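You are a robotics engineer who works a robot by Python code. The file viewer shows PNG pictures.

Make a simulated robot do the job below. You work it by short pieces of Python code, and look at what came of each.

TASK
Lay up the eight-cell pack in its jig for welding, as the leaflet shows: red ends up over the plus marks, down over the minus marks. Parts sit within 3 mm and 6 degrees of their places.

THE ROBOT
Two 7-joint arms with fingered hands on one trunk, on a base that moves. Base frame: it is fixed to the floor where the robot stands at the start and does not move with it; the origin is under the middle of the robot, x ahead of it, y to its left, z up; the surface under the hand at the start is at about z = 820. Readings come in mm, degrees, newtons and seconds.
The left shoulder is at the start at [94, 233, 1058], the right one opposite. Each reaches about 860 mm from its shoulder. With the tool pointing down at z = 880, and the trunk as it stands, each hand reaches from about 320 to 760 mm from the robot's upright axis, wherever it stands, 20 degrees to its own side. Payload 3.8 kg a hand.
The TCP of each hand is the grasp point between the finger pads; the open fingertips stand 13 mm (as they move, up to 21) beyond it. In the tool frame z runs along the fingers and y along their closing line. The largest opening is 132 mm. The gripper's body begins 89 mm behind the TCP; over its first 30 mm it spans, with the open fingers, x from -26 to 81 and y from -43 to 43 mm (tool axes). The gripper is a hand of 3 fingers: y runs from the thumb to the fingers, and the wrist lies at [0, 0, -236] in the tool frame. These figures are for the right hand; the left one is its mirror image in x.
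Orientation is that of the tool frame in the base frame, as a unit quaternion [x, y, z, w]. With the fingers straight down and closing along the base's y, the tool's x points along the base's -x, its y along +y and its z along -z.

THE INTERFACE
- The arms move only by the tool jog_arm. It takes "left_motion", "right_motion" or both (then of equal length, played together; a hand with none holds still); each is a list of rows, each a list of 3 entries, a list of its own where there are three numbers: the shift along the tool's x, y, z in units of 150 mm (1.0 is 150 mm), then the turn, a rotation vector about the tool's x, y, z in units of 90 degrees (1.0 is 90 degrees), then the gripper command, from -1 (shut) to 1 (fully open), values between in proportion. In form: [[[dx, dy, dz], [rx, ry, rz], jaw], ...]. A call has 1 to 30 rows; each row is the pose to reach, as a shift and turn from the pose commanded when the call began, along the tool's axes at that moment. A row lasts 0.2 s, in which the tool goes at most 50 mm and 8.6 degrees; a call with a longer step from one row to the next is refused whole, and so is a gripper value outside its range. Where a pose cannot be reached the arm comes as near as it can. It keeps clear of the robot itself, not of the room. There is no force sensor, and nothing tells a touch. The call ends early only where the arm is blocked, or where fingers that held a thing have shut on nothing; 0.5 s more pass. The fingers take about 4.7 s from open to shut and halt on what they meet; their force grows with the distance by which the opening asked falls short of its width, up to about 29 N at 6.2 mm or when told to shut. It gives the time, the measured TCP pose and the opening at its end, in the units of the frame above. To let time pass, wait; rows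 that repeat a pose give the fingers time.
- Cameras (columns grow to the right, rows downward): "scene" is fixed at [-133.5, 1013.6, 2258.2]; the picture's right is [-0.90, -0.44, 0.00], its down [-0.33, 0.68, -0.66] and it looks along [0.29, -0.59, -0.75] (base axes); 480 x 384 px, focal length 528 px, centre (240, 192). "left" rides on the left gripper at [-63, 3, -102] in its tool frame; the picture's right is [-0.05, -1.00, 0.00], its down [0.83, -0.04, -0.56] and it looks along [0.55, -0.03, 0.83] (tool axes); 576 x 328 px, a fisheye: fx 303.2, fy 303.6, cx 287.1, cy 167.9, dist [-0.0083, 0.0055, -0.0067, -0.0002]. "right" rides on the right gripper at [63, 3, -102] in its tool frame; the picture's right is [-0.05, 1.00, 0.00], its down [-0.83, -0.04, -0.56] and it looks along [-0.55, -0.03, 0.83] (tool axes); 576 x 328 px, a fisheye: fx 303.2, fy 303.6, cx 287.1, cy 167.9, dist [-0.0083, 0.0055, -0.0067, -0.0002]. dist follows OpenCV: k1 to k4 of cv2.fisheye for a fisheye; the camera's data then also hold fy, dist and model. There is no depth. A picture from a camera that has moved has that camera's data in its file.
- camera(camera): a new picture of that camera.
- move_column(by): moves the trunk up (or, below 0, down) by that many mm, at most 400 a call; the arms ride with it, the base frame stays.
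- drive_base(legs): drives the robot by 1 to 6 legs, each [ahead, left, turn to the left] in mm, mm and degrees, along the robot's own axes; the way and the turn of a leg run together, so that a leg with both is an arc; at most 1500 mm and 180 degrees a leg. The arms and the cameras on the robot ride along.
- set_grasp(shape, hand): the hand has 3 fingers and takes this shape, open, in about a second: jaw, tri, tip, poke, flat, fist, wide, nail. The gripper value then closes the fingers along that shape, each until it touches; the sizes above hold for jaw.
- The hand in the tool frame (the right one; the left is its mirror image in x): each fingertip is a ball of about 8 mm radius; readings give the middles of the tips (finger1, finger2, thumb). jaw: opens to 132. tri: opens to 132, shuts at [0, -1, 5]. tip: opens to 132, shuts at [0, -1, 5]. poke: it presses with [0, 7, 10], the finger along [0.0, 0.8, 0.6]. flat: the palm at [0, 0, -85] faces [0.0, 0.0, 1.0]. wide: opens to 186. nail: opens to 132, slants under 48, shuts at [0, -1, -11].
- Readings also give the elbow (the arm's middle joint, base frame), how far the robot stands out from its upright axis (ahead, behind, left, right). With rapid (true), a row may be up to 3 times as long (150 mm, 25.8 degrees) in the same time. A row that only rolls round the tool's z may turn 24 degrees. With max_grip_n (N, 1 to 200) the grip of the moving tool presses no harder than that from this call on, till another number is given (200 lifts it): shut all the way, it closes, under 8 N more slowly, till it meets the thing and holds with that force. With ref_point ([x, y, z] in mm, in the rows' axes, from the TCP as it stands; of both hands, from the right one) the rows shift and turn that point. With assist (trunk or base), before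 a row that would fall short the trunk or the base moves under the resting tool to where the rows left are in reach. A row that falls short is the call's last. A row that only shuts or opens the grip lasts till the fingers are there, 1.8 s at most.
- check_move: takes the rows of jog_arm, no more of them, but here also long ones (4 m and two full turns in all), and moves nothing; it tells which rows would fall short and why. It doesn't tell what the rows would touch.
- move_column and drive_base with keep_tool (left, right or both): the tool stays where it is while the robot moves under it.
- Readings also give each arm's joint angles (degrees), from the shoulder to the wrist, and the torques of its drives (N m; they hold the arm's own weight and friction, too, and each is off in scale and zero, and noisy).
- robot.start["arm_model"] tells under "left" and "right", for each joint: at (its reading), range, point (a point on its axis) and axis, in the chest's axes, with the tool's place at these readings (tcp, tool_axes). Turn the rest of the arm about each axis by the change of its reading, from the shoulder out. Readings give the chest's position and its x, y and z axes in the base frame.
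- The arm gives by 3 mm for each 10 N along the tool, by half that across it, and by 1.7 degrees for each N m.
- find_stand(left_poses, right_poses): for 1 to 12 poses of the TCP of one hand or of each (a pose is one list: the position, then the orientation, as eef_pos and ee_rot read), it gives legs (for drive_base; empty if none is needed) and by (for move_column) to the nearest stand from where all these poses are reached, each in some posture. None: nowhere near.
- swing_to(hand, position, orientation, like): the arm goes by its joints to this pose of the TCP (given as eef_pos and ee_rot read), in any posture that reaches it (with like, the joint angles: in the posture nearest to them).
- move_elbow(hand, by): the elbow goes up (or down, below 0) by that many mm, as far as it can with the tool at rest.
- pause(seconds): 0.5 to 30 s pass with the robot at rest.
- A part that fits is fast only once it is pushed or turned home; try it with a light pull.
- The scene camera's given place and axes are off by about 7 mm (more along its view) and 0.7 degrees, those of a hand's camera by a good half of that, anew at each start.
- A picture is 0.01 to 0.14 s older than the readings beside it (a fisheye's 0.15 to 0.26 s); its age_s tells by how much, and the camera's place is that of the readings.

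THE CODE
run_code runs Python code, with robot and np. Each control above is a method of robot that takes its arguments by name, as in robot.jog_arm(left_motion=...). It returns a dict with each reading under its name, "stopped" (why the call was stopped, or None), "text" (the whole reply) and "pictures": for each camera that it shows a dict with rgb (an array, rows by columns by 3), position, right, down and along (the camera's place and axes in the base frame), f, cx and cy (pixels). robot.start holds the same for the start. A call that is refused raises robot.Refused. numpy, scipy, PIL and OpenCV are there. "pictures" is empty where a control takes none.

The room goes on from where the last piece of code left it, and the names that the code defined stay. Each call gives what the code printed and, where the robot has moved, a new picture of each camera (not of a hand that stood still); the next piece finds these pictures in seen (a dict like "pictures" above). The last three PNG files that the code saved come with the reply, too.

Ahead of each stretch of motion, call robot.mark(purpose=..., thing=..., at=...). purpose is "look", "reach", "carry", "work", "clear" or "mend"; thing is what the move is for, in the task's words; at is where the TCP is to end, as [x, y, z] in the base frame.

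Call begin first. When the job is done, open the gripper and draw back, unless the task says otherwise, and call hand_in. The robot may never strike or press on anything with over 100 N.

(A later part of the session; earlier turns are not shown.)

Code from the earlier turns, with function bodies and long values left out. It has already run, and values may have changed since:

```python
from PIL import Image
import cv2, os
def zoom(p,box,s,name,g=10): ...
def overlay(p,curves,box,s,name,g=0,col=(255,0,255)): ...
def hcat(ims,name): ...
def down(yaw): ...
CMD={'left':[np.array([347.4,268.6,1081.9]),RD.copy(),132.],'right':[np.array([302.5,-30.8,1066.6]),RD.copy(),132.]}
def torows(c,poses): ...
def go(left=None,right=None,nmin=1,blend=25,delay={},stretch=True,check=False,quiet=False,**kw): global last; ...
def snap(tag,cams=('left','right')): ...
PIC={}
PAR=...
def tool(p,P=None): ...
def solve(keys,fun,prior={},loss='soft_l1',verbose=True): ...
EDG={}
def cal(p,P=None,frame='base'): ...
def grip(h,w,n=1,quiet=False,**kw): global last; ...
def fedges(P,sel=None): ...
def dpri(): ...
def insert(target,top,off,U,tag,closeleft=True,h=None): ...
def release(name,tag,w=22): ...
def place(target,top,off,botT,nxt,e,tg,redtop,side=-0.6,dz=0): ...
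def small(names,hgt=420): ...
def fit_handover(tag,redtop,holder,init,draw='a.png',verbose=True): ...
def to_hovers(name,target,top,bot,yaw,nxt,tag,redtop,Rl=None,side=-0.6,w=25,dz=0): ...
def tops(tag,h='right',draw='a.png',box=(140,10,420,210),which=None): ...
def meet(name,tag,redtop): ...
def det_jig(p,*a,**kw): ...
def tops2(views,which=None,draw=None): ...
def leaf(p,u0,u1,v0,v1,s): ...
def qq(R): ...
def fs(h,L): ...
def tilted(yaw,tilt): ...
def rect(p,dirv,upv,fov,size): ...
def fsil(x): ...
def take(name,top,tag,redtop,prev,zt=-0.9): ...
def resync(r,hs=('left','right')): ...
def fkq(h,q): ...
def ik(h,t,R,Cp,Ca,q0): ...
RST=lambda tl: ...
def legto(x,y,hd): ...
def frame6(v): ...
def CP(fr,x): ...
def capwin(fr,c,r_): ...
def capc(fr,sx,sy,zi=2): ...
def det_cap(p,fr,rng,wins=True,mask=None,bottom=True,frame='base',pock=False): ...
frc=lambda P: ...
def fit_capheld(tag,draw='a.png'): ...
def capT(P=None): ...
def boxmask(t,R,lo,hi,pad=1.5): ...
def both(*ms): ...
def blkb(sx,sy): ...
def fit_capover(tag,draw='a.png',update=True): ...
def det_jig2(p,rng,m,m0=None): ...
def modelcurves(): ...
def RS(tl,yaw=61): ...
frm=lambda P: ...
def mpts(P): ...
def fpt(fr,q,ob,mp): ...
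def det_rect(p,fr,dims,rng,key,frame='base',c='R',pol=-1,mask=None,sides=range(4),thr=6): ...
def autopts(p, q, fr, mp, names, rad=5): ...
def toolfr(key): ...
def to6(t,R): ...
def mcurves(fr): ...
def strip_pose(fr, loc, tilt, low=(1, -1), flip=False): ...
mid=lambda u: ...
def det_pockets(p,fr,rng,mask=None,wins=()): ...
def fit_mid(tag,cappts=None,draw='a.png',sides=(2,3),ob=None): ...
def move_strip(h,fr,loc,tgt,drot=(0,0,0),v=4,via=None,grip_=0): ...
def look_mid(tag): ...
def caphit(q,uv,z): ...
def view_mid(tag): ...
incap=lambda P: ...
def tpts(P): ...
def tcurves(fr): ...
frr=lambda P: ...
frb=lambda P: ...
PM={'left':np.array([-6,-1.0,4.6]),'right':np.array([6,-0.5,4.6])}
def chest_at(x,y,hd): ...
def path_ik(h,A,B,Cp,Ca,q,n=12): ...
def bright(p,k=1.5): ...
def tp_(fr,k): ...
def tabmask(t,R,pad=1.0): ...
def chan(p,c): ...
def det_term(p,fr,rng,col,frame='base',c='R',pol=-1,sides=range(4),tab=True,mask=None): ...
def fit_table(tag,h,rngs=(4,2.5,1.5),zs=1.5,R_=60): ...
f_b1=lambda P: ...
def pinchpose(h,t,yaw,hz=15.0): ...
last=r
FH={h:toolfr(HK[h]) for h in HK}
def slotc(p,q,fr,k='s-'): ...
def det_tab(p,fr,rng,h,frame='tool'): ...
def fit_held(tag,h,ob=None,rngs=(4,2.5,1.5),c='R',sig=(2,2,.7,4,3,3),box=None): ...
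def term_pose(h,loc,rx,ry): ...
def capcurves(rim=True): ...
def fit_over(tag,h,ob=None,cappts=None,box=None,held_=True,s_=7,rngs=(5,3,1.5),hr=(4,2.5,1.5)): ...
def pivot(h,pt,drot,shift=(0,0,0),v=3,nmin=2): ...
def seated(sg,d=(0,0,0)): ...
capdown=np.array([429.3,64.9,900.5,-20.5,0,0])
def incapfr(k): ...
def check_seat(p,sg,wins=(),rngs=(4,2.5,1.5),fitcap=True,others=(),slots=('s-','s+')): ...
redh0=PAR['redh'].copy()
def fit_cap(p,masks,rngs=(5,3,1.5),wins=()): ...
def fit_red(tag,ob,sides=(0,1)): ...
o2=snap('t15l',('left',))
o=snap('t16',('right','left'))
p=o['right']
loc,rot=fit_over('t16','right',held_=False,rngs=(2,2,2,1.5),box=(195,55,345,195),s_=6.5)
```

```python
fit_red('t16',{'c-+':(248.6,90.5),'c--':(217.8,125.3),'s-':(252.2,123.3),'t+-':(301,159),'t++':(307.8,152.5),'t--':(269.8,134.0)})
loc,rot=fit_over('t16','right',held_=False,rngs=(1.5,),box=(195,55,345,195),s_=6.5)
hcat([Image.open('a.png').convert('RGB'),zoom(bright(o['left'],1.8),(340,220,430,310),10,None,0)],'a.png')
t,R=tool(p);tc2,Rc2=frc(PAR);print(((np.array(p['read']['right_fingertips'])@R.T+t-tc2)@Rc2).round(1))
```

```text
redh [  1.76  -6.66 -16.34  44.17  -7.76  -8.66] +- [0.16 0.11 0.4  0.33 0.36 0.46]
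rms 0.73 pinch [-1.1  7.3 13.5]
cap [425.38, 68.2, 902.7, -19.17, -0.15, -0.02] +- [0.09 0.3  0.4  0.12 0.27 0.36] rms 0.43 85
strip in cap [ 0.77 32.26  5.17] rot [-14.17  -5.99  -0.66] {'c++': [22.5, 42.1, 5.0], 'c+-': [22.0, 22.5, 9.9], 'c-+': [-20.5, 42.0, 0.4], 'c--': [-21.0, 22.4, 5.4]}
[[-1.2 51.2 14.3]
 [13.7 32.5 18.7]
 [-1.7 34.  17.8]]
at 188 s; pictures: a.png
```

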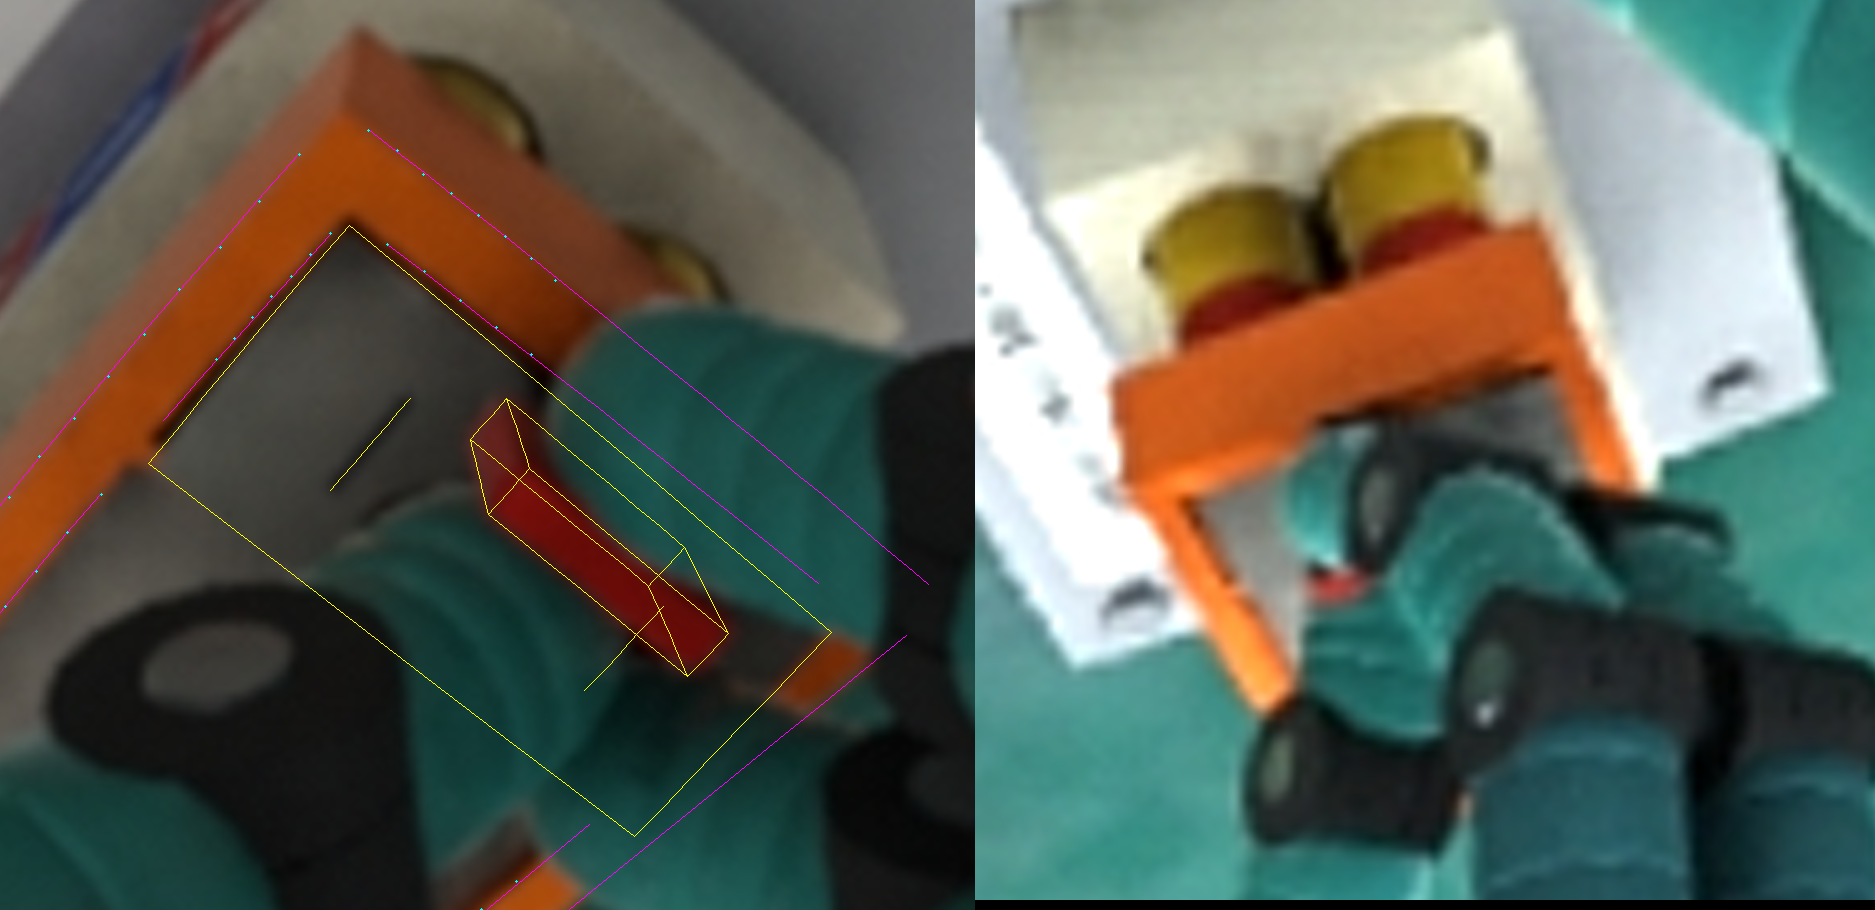

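```python
move_strip('right',FH['right'],loc,loc+[-0.3,0.3,2.2],v=1.5,via=loc+[0,0,1.8])
o=snap('t17',('right','left'));p=o['right'];loc,rot=fit_over('t17','right',held_=False,rngs=(2,2,2,1.5),box=(195,55,345,195),s_=6.5);print(last['right_fingertips'],np.array(last['right_eef_pos'])-CMD['right'][0])
hcat([Image.open('a.png').convert('RGB'),zoom(bright(p,1.8),(195,55,345,195),6.5,None,10)],'a.png')
```

```text
Traceback (most recent call last):
  File "code135", line 9, in fit_cap
    s=solve(['cap'],fedges,pc,verbose=False)
  File "code11", line 45, in solve
    s=least_squares(f,x0,loss=loss,f_scale=2.0,diff_step=None,x_scale='jac',max_nfev=40)
  File "code11", line 39, in f
    P=unpack(x);res=[fun(P)]
                     ~~~^^^
  File "code22", line 11, in fedges
    return np.concatenate(out)
           ~~~~~~~~~~~~~~^^^^^
ValueError: need at least one array to concatenate
at 189 s; pictures: scene
```

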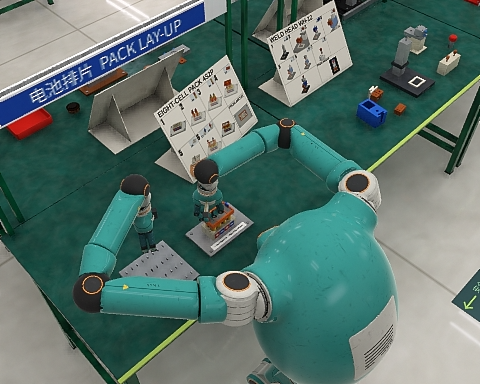

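```python
print(last['right_fingertips'],np.array(last['right_eef_pos'])-CMD['right'][0],PAR['cap'])
hcat([overlay(bright(cal(p),1.5),capcurves()[:4],(195,55,345,195),6.5,None),zoom(bright(p,1.8),(195,55,345,195),6.5,None,10)],'a.png')
```

```text
[[12.0, 5.8, 6.2], [-12.1, 3.0, 4.0], [0.0, -6.8, 3.5]] [-0.64997393  0.188529   -1.71328387] [ 4.25383185e+02  6.82038044e+01  9.02699342e+02 -1.91692956e+01
 -1.51115500e-01 -1.90433466e-02]
at 189 s; pictures: a.png
```

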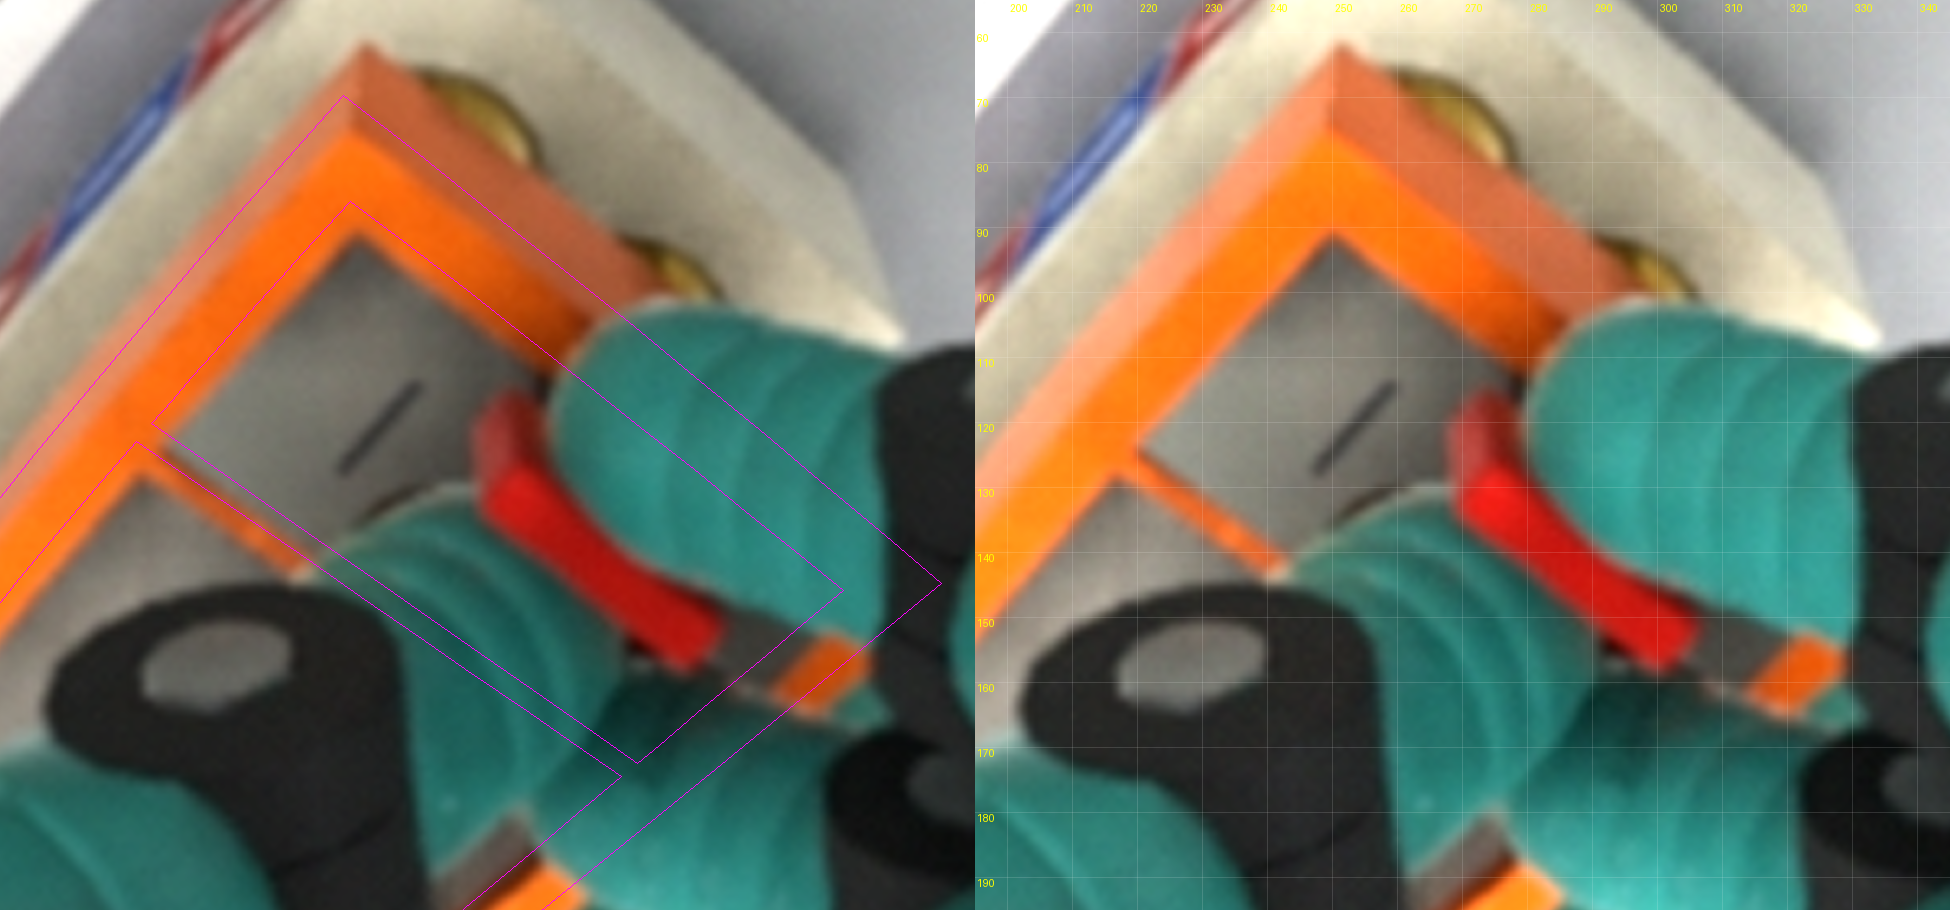

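```python
fit_red('t17',{'c--':(219.8,124.0),'s-':(253.6,120.9),'t+-':(300.5,159),'t++':(306.8,152.2),'t--':(269.8,133.7),'b-+':(274.2,114.3)},sides=(2,))
loc,rot=fit_over('t17','right',cappts=[([-21.97,44.29,4.8],(250,90.8)),([-21.97,23.47,4.8],(219.8,124.8)),([-26.73,49.37,4.8],(249.2,73.8))],held_=False,rngs=(2.5,2,1.5),box=(195,55,345,195),s_=6.5)
t,R=tool(p);tc2,Rc2=frc(PAR);print(((np.array(p['read']['right_fingertips'])@R.T+t-tc2)@Rc2).round(1))
hcat([Image.open('a.png').convert('RGB'),zoom(bright(o['left'],1.8),(340,220,430,310),10,None,0)],'a.png')
```

```text
redh [  0.66  -5.75 -16.35  44.97  -4.5   -6.51] +- [0.22 0.13 0.33 0.43 0.36 0.43]
rms 0.53 pinch [-0.7  6.8 12.8]
cap [426.11, 67.12, 904.28, -19.34, -0.06, 0.23] +- [0.08 0.3  0.36 0.11 0.23 0.34] rms 0.54 95
strip in cap [-0.59 34.56  5.77] rot [-10.36  -6.94   0.47] {'c++': [20.9, 44.9, 6.5], 'c+-': [20.8, 25.0, 10.2], 'c-+': [-22.0, 44.1, 1.4], 'c--': [-22.1, 24.2, 5.0]}
[[-2.6 52.1 15. ]
 [12.5 33.5 19.5]
 [-3.  34.8 18.4]]
at 189 s; pictures: a.png
```

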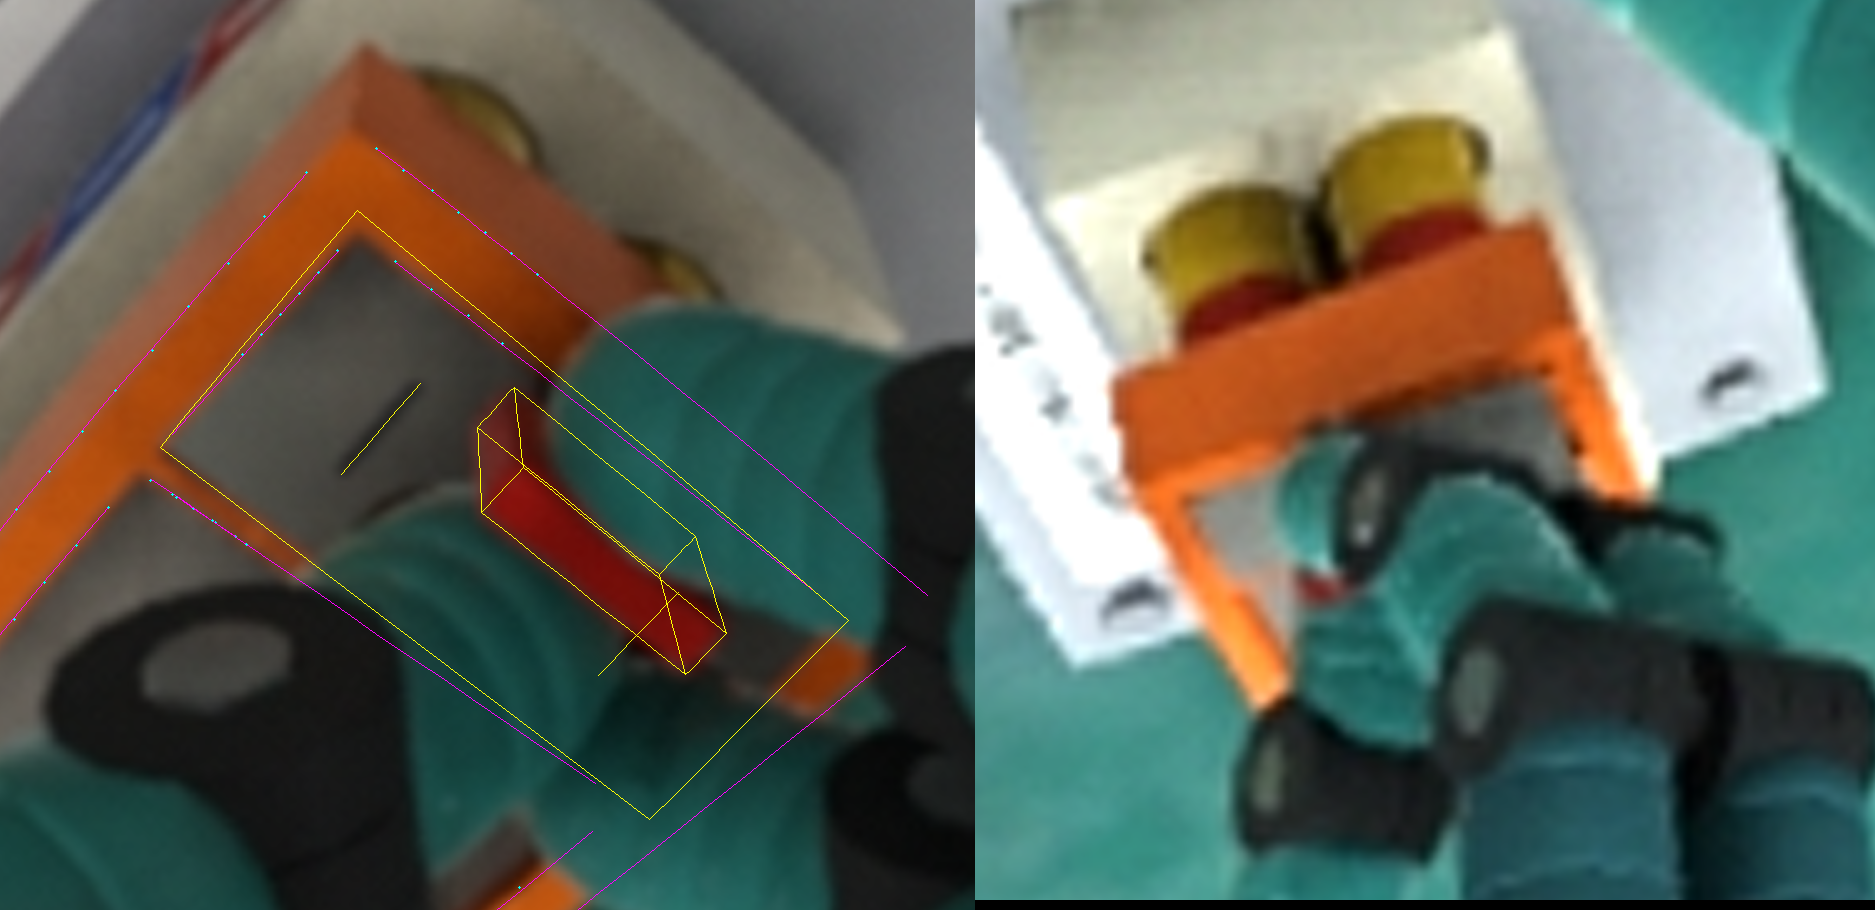

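```python
pivot('right',[-21.6,10.1,-1],[7,5.5,-0.6],[0,0,0],nmin=4)
o=snap('t18',('right','left'));p=o['right'];print(last['right_fingertips'],np.array(last['right_eef_pos'])-CMD['right'][0])
hcat([zoom(bright(p,1.8),(195,55,345,195),6.5,None,10),zoom(bright(o['left'],1.8),(340,220,430,310),10,None,0)],'a.png')
```

```text
[[12.0, 5.8, 6.2], [-12.1, 3.0, 4.0], [0.0, -6.8, 3.5]] [-0.61655791 -0.70756022 -0.92725709]
at 190 s; pictures: scene, right, a.png
```

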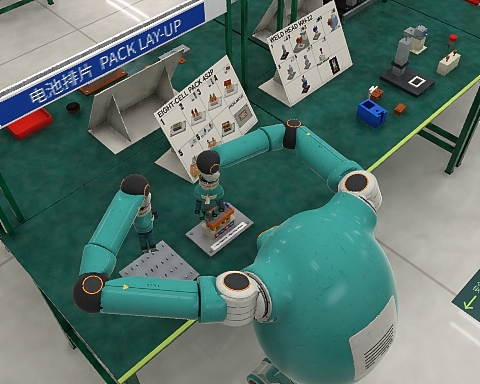

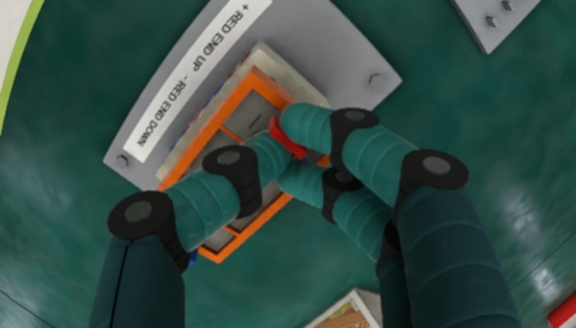

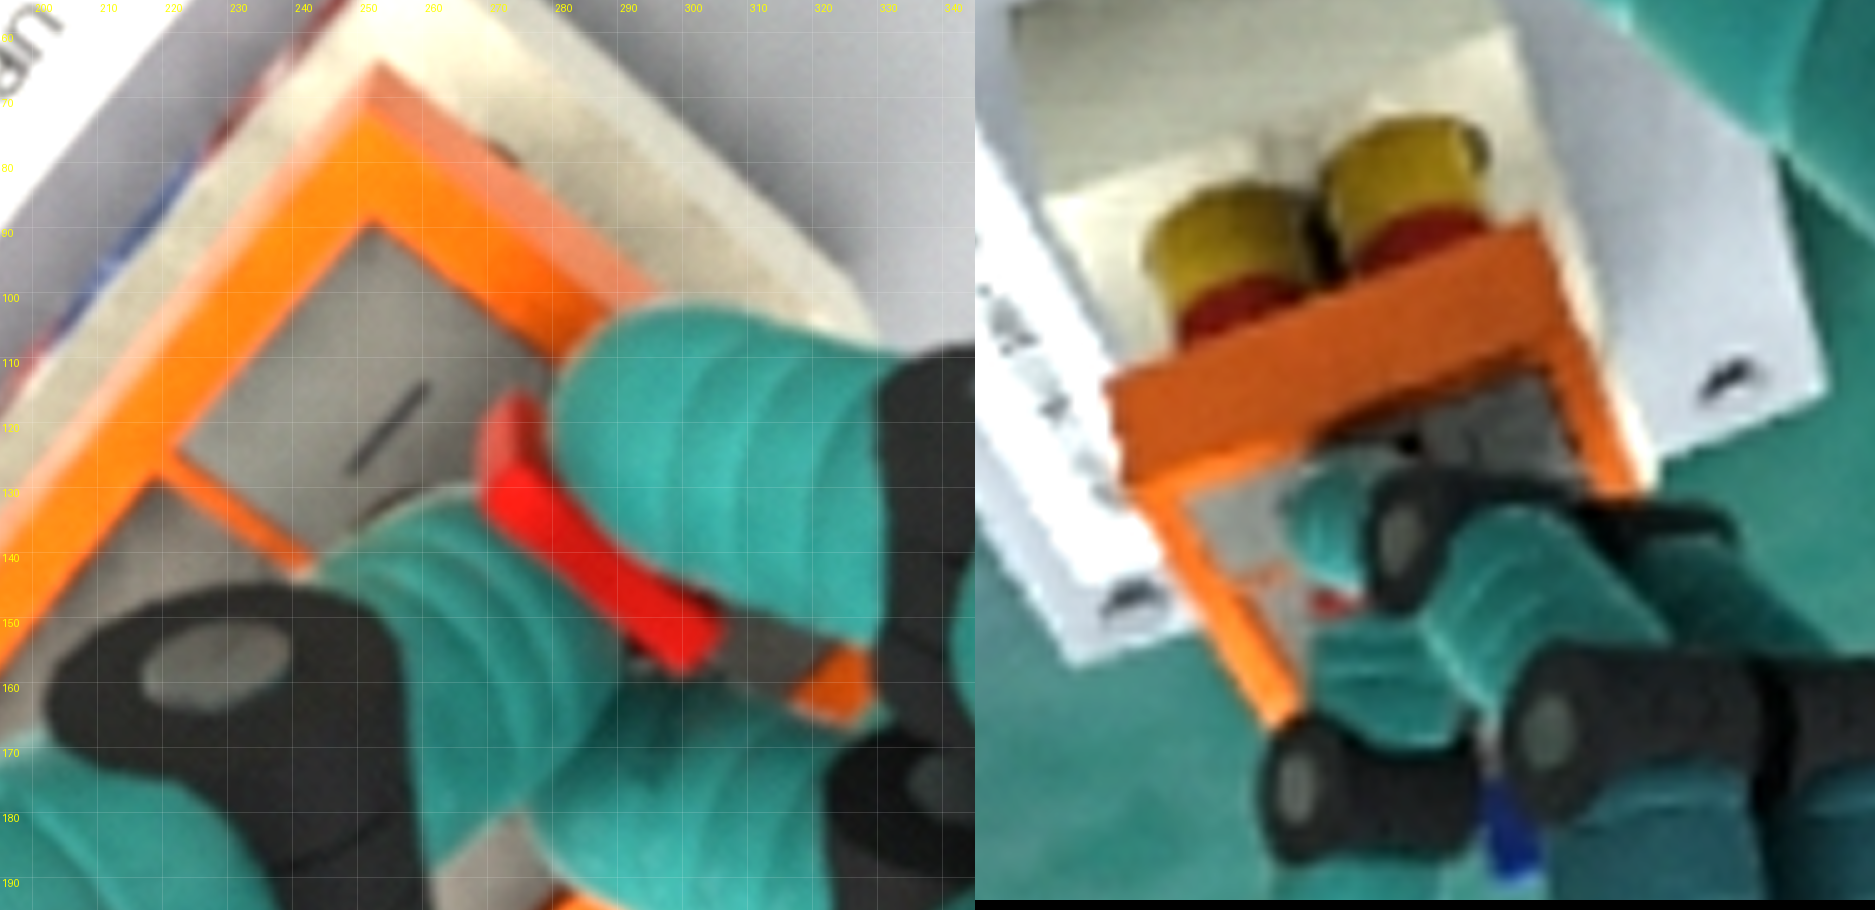

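```python
fit_red('t18',{'s-':(254.6,120.9),'t+-':(300.3,159.6),'t++':(306.8,152.6),'t--':(269.8,133.7),'b-+':(275,114.5)},sides=(2,))
loc,rot=fit_over('t18','right',cappts=[([-21.97,44.29,4.8],(252.5,88.8)),([-21.97,23.47,4.8],(221.8,124.5)),([-26.73,49.37,4.8],(252,71.3))],held_=False,rngs=(2.5,2,1.5),box=(175,55,345,270),s_=5.5)
t,R=tool(p);tc2,Rc2=frc(PAR);print(((np.array(p['read']['right_fingertips'])@R.T+t-tc2)@Rc2).round(1))
```

```text
redh [  0.74  -5.52 -16.36  44.33  -3.61  -6.71] +- [0.23 0.17 0.42 0.54 0.5  0.52]
rms 0.47 pinch [-0.8  6.7 12.8]
cap [426.39, 67.0, 901.58, -19.0, 0.51, 0.02] +- [0.07 0.23 0.37 0.12 0.24 0.41] rms 0.48 89
strip in cap [-0.76 33.82  5.15] rot [-3.64 -2.02 -0.71] {'c++': [21.0, 43.7, 5.3], 'c+-': [20.7, 23.5, 6.6], 'c-+': [-22.2, 44.2, 3.7], 'c--': [-22.5, 24.0, 5.0]}
[[-1.7 50.2 16.4]
 [13.3 31.  17.3]
 [-2.1 32.6 18. ]]
at 190 s; pictures: a.png
```

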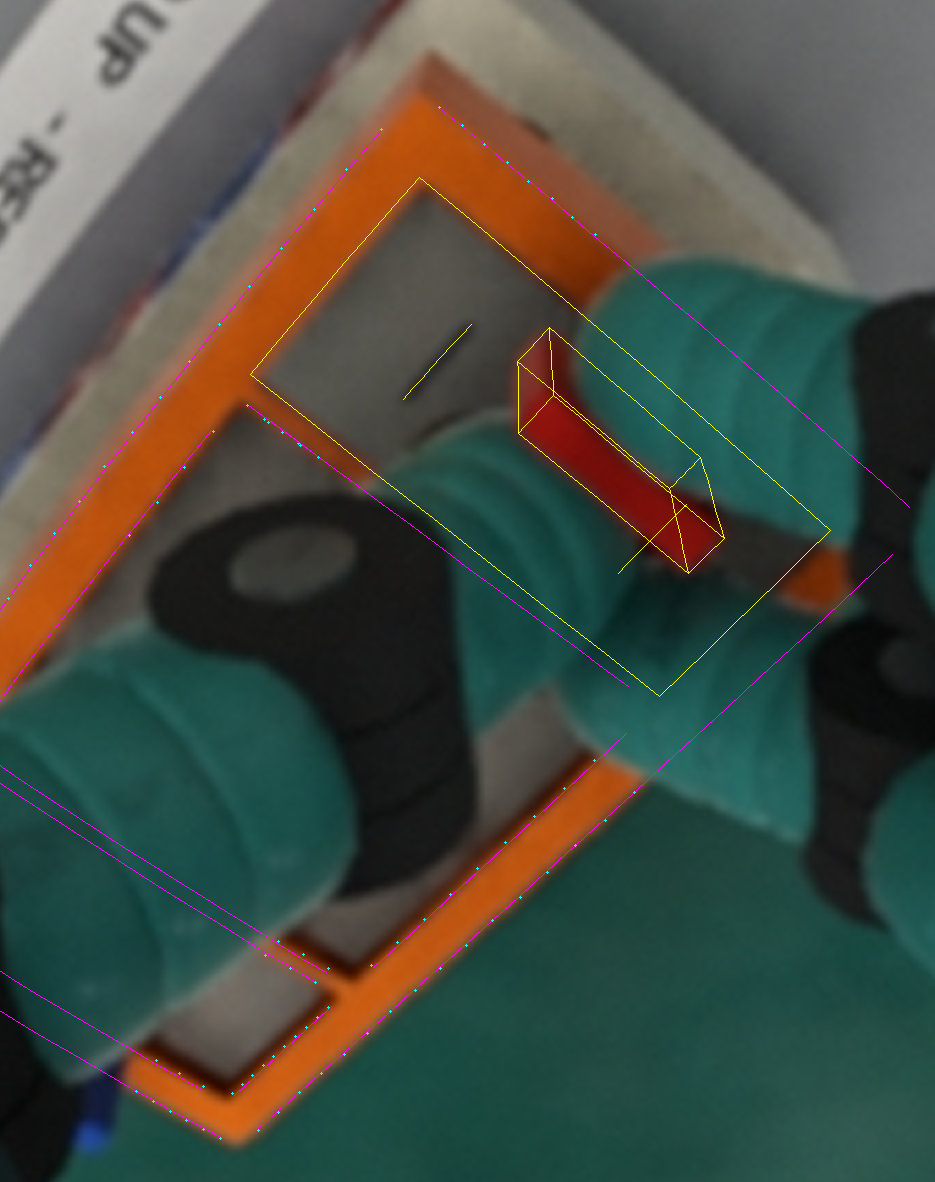

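```python
move_strip('right',FH['right'],loc,loc+[0.2,0.6,-2.8],(0,0,0.5),v=1.5)
o=snap('t19',('right','left'));p=o['right'];print(last['right_fingertips'],np.array(last['right_eef_pos'])-CMD['right'][0])
try:
    loc,rot=fit_over('t19','right',held_=False,rngs=(2.5,2,2,1.5),box=(195,55,345,195),s_=6.5);os.rename('a.png','b.png')
except Exception as e:print(e)
hcat([zoom(bright(p,1.8),(195,55,345,195),6.5,None,10),zoom(bright(o['left'],1.8),(340,220,430,310),10,None,0)],'a.png')
```

```text
[[12.0, 5.8, 6.2], [-12.1, 3.0, 4.0], [0.0, -6.8, 3.5]] [-0.48202567 -1.07231343 -1.13202566]
cap [427.49, 67.16, 901.28, -18.87, -0.13, -0.15] +- [0.06 0.19 0.31 0.1  0.22 0.35] rms 0.57 113
strip in cap [-0.9  33.83  3.43] rot [-3.11 -1.65 -0.72] {'c++': [20.8, 43.7, 3.5], 'c+-': [20.6, 23.5, 4.6], 'c-+': [-22.4, 44.2, 2.3], 'c--': [-22.6, 24.0, 3.3]}
at 191 s; pictures: scene, b.png, a.png
```

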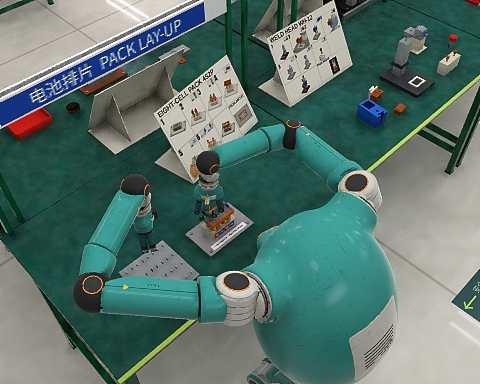

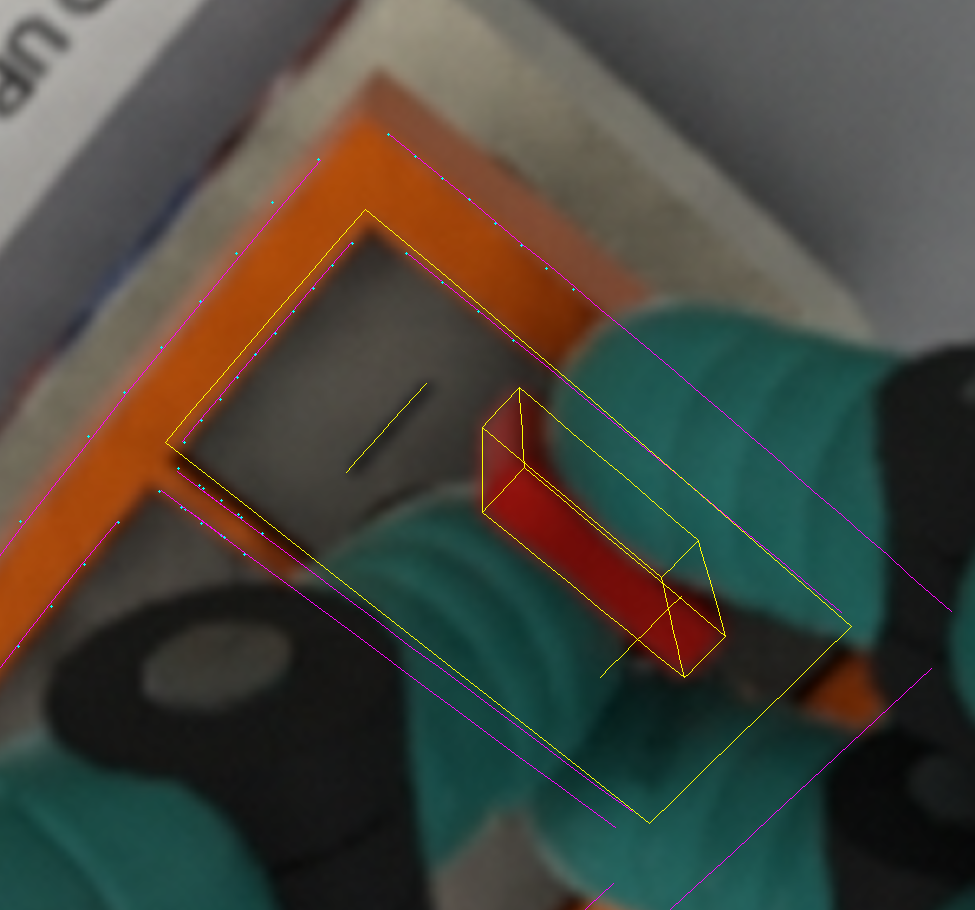

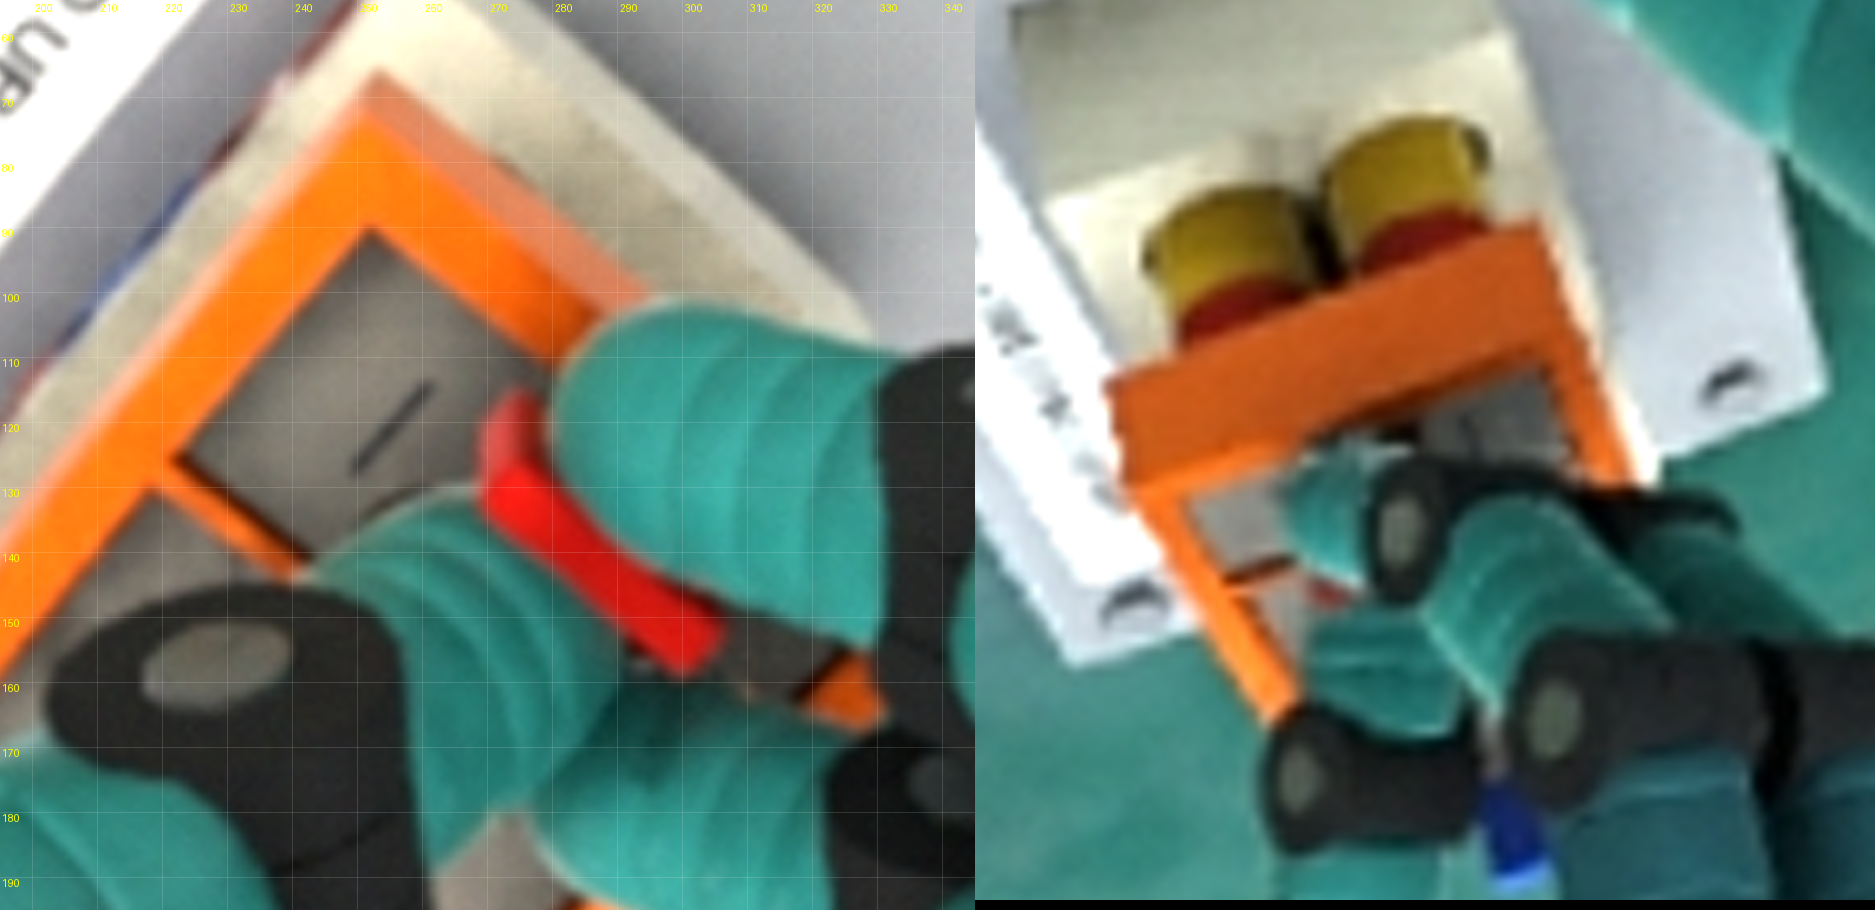

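```python
tc2,Rc2=frc(PAR);tg=CMD['right'][0]+Rc2@[0.8,0,-1.3]
r=robot.jog_arm(right_motion=torows(CMD['right'],[(tg,CMD['right'][1],0)]));last=r;CMD['right'][0]=tg
robot.mark(purpose='clear',thing='red terminal strip',at=[float(x) for x in tg+[0,0,70]])
grip('right',14)
go(right=[(tg+[0,0,70],CMD['right'][1],14,20)])
o=snap('t20',('right','left'));p=o['right']
hcat([overlay(bright(cal(p),1.3),capcurves()[:4],(160,0,360,180),5,None,10),zoom(bright(o['left'],1.6),(340,220,440,320),9,None,0)],'a.png')
```

```text
left [ 523.2  318.7 1006.9] err [-0.7  0.9  0.4] [ 0.04 -0.11  0.24] w 30.1 [[-12.1, 23.4, 5.4], [11.5, 23.5, 4.8], [-0.4, -23.9, 4.1]] q [96.4, 76.3, -64.1, 113.8, -78.4, 94.2, 31.8]
right [441.1 101.7 919.1] err [-1.8  0.4 -0.9] [-0.03 -0.01  0.3 ] w 15.3 [[12.0, 14.7, 5.6], [-11.8, 14.7, 4.4], [-0.4, -15.4, 3.6]] q [93.5, 36.4, -64.9, 100.2, 85.7, -92.1, 34.8]
t 192.7 stopped None chest [43.5, 252.0, 1151.4]
left [ 523.2  318.6 1006.8] err [-0.7  0.8  0.3] [ 0.04 -0.11  0.24] w 30.1 [[-12.1, 23.4, 5.4], [11.5, 23.5, 4.8], [-0.4, -23.9, 4.1]] q [96.5, 76.3, -64.0, 113.9, -78.4, 94.3, 31.9]
right [442.6 100.2 989.4] err [-0.3 -1.1 -0.6] [-0.07  0.16  0.21] w 13.5 [[12.0, 14.7, 5.6], [-11.8, 14.7, 4.4], [0.4, -16.1, 3.9]] q [100.3, 38.0, -61.1, 99.2, 92.9, -97.1, 35.2]
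t 194.2 stopped None chest [43.9, 251.7, 1150.9]
at 194 s; pictures: scene, right, a.png
```

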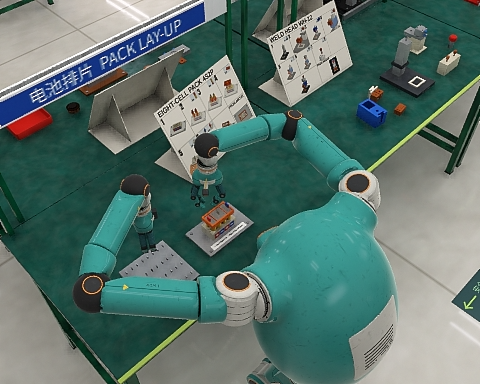

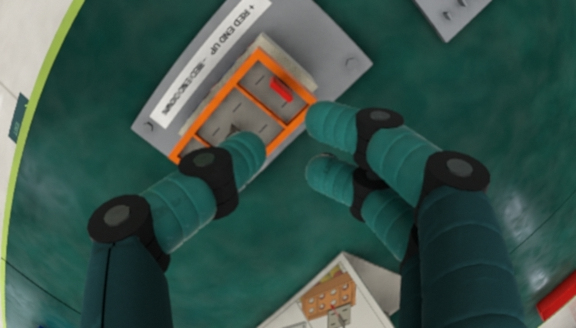

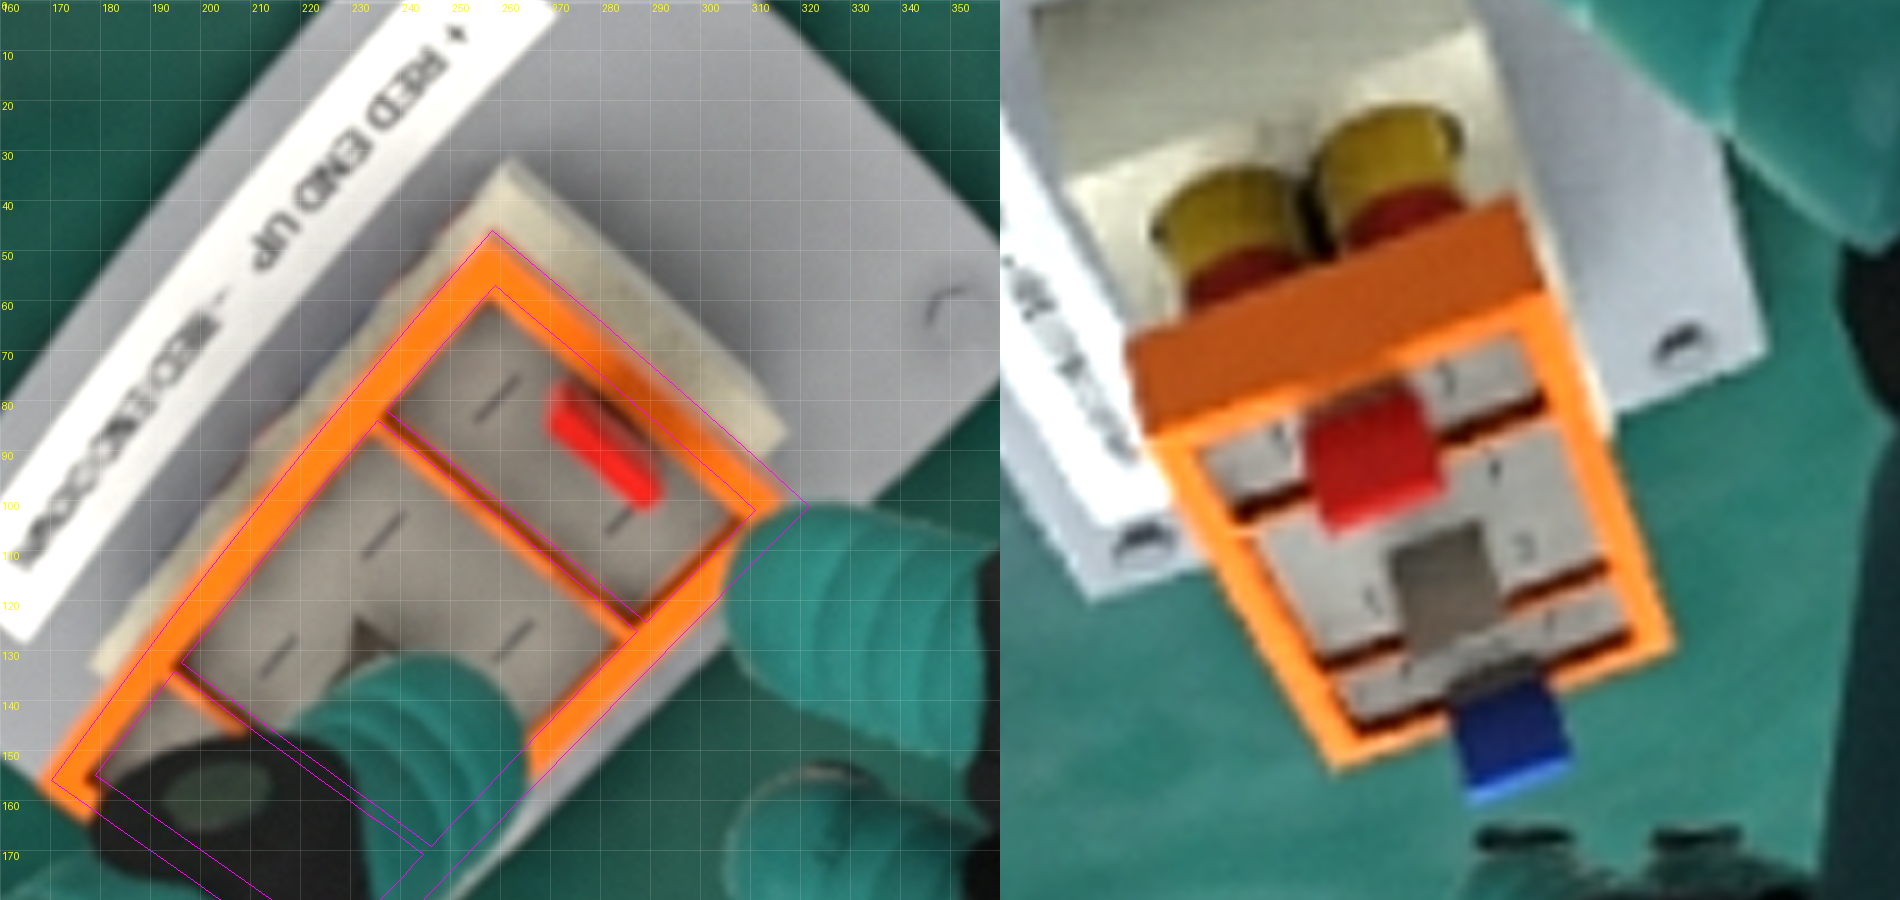

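```python
fr=check_seat(p,1,rngs=(3,2,2,1.5),slots=('s-',))
A=overlay(bright(cal(p),1.3),capcurves()[:4]+tcurves(seated(1)),(210,30,330,150),7,None,0)
PAR['cap']=capdown.copy();tc2,Rc2=frc(PAR);W_=[(tc2+Rc2@[-70,-200,130],down(-35),30)]
r=go(right=W_,check=True)
if 'every row is in reach' in r['text']:
    robot.mark(purpose='clear',thing='finished pack',at=[float(x) for x in W_[0][0]])
    go(right=W_)
    o=snap('t21',('right','left','scene'));hcat([A,overlay(bright(cal(o['right']),1.3),[],(426,30,576,170),6,None,10)],'a.png')
```

```text
cap [426.15, 66.12, 902.98, -19.71, -0.09, 0.51] rms 0.58
seat1 [-4.500e-01  3.368e+01  2.100e-01 -1.640e+00 -9.700e-01  3.000e-02] +- [0.32 0.38 1.8  1.2  1.   1.44]
8 rows: every row is in reach
right fingertips at the last pose, as now bent (base frame): [[292.0, -79.0, 1025.0], [312.0, -93.0, 1026.0], [284.0, -112.0, 1027.0]]
left [ 523.2  318.7 1006.8] err [-0.7  0.9  0.3] [ 0.04 -0.11  0.24] w 30.1 [[-12.1, 23.4, 5.4], [11.5, 23.5, 4.8], [-0.4, -23.9, 4.1]] q [96.6, 76.4, -64.0, 113.9, -78.3, 94.3, 31.9]
right [ 291.6  -96.5 1031. ] err [-2.1  1.4  0.5] [ 0.07 -0.14 -0.02] w 29.9 [[12.0, 22.9, 4.8], [-11.9, 23.0, 5.1], [0.1, -24.2, 4.4]] q [86.6, 80.2, -45.9, 126.6, 106.3, -101.3, -6.4]
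t 196.1 stopped None chest [42.7, 252.5, 1151.1]
at 196 s; pictures: scene, right, a.png
```

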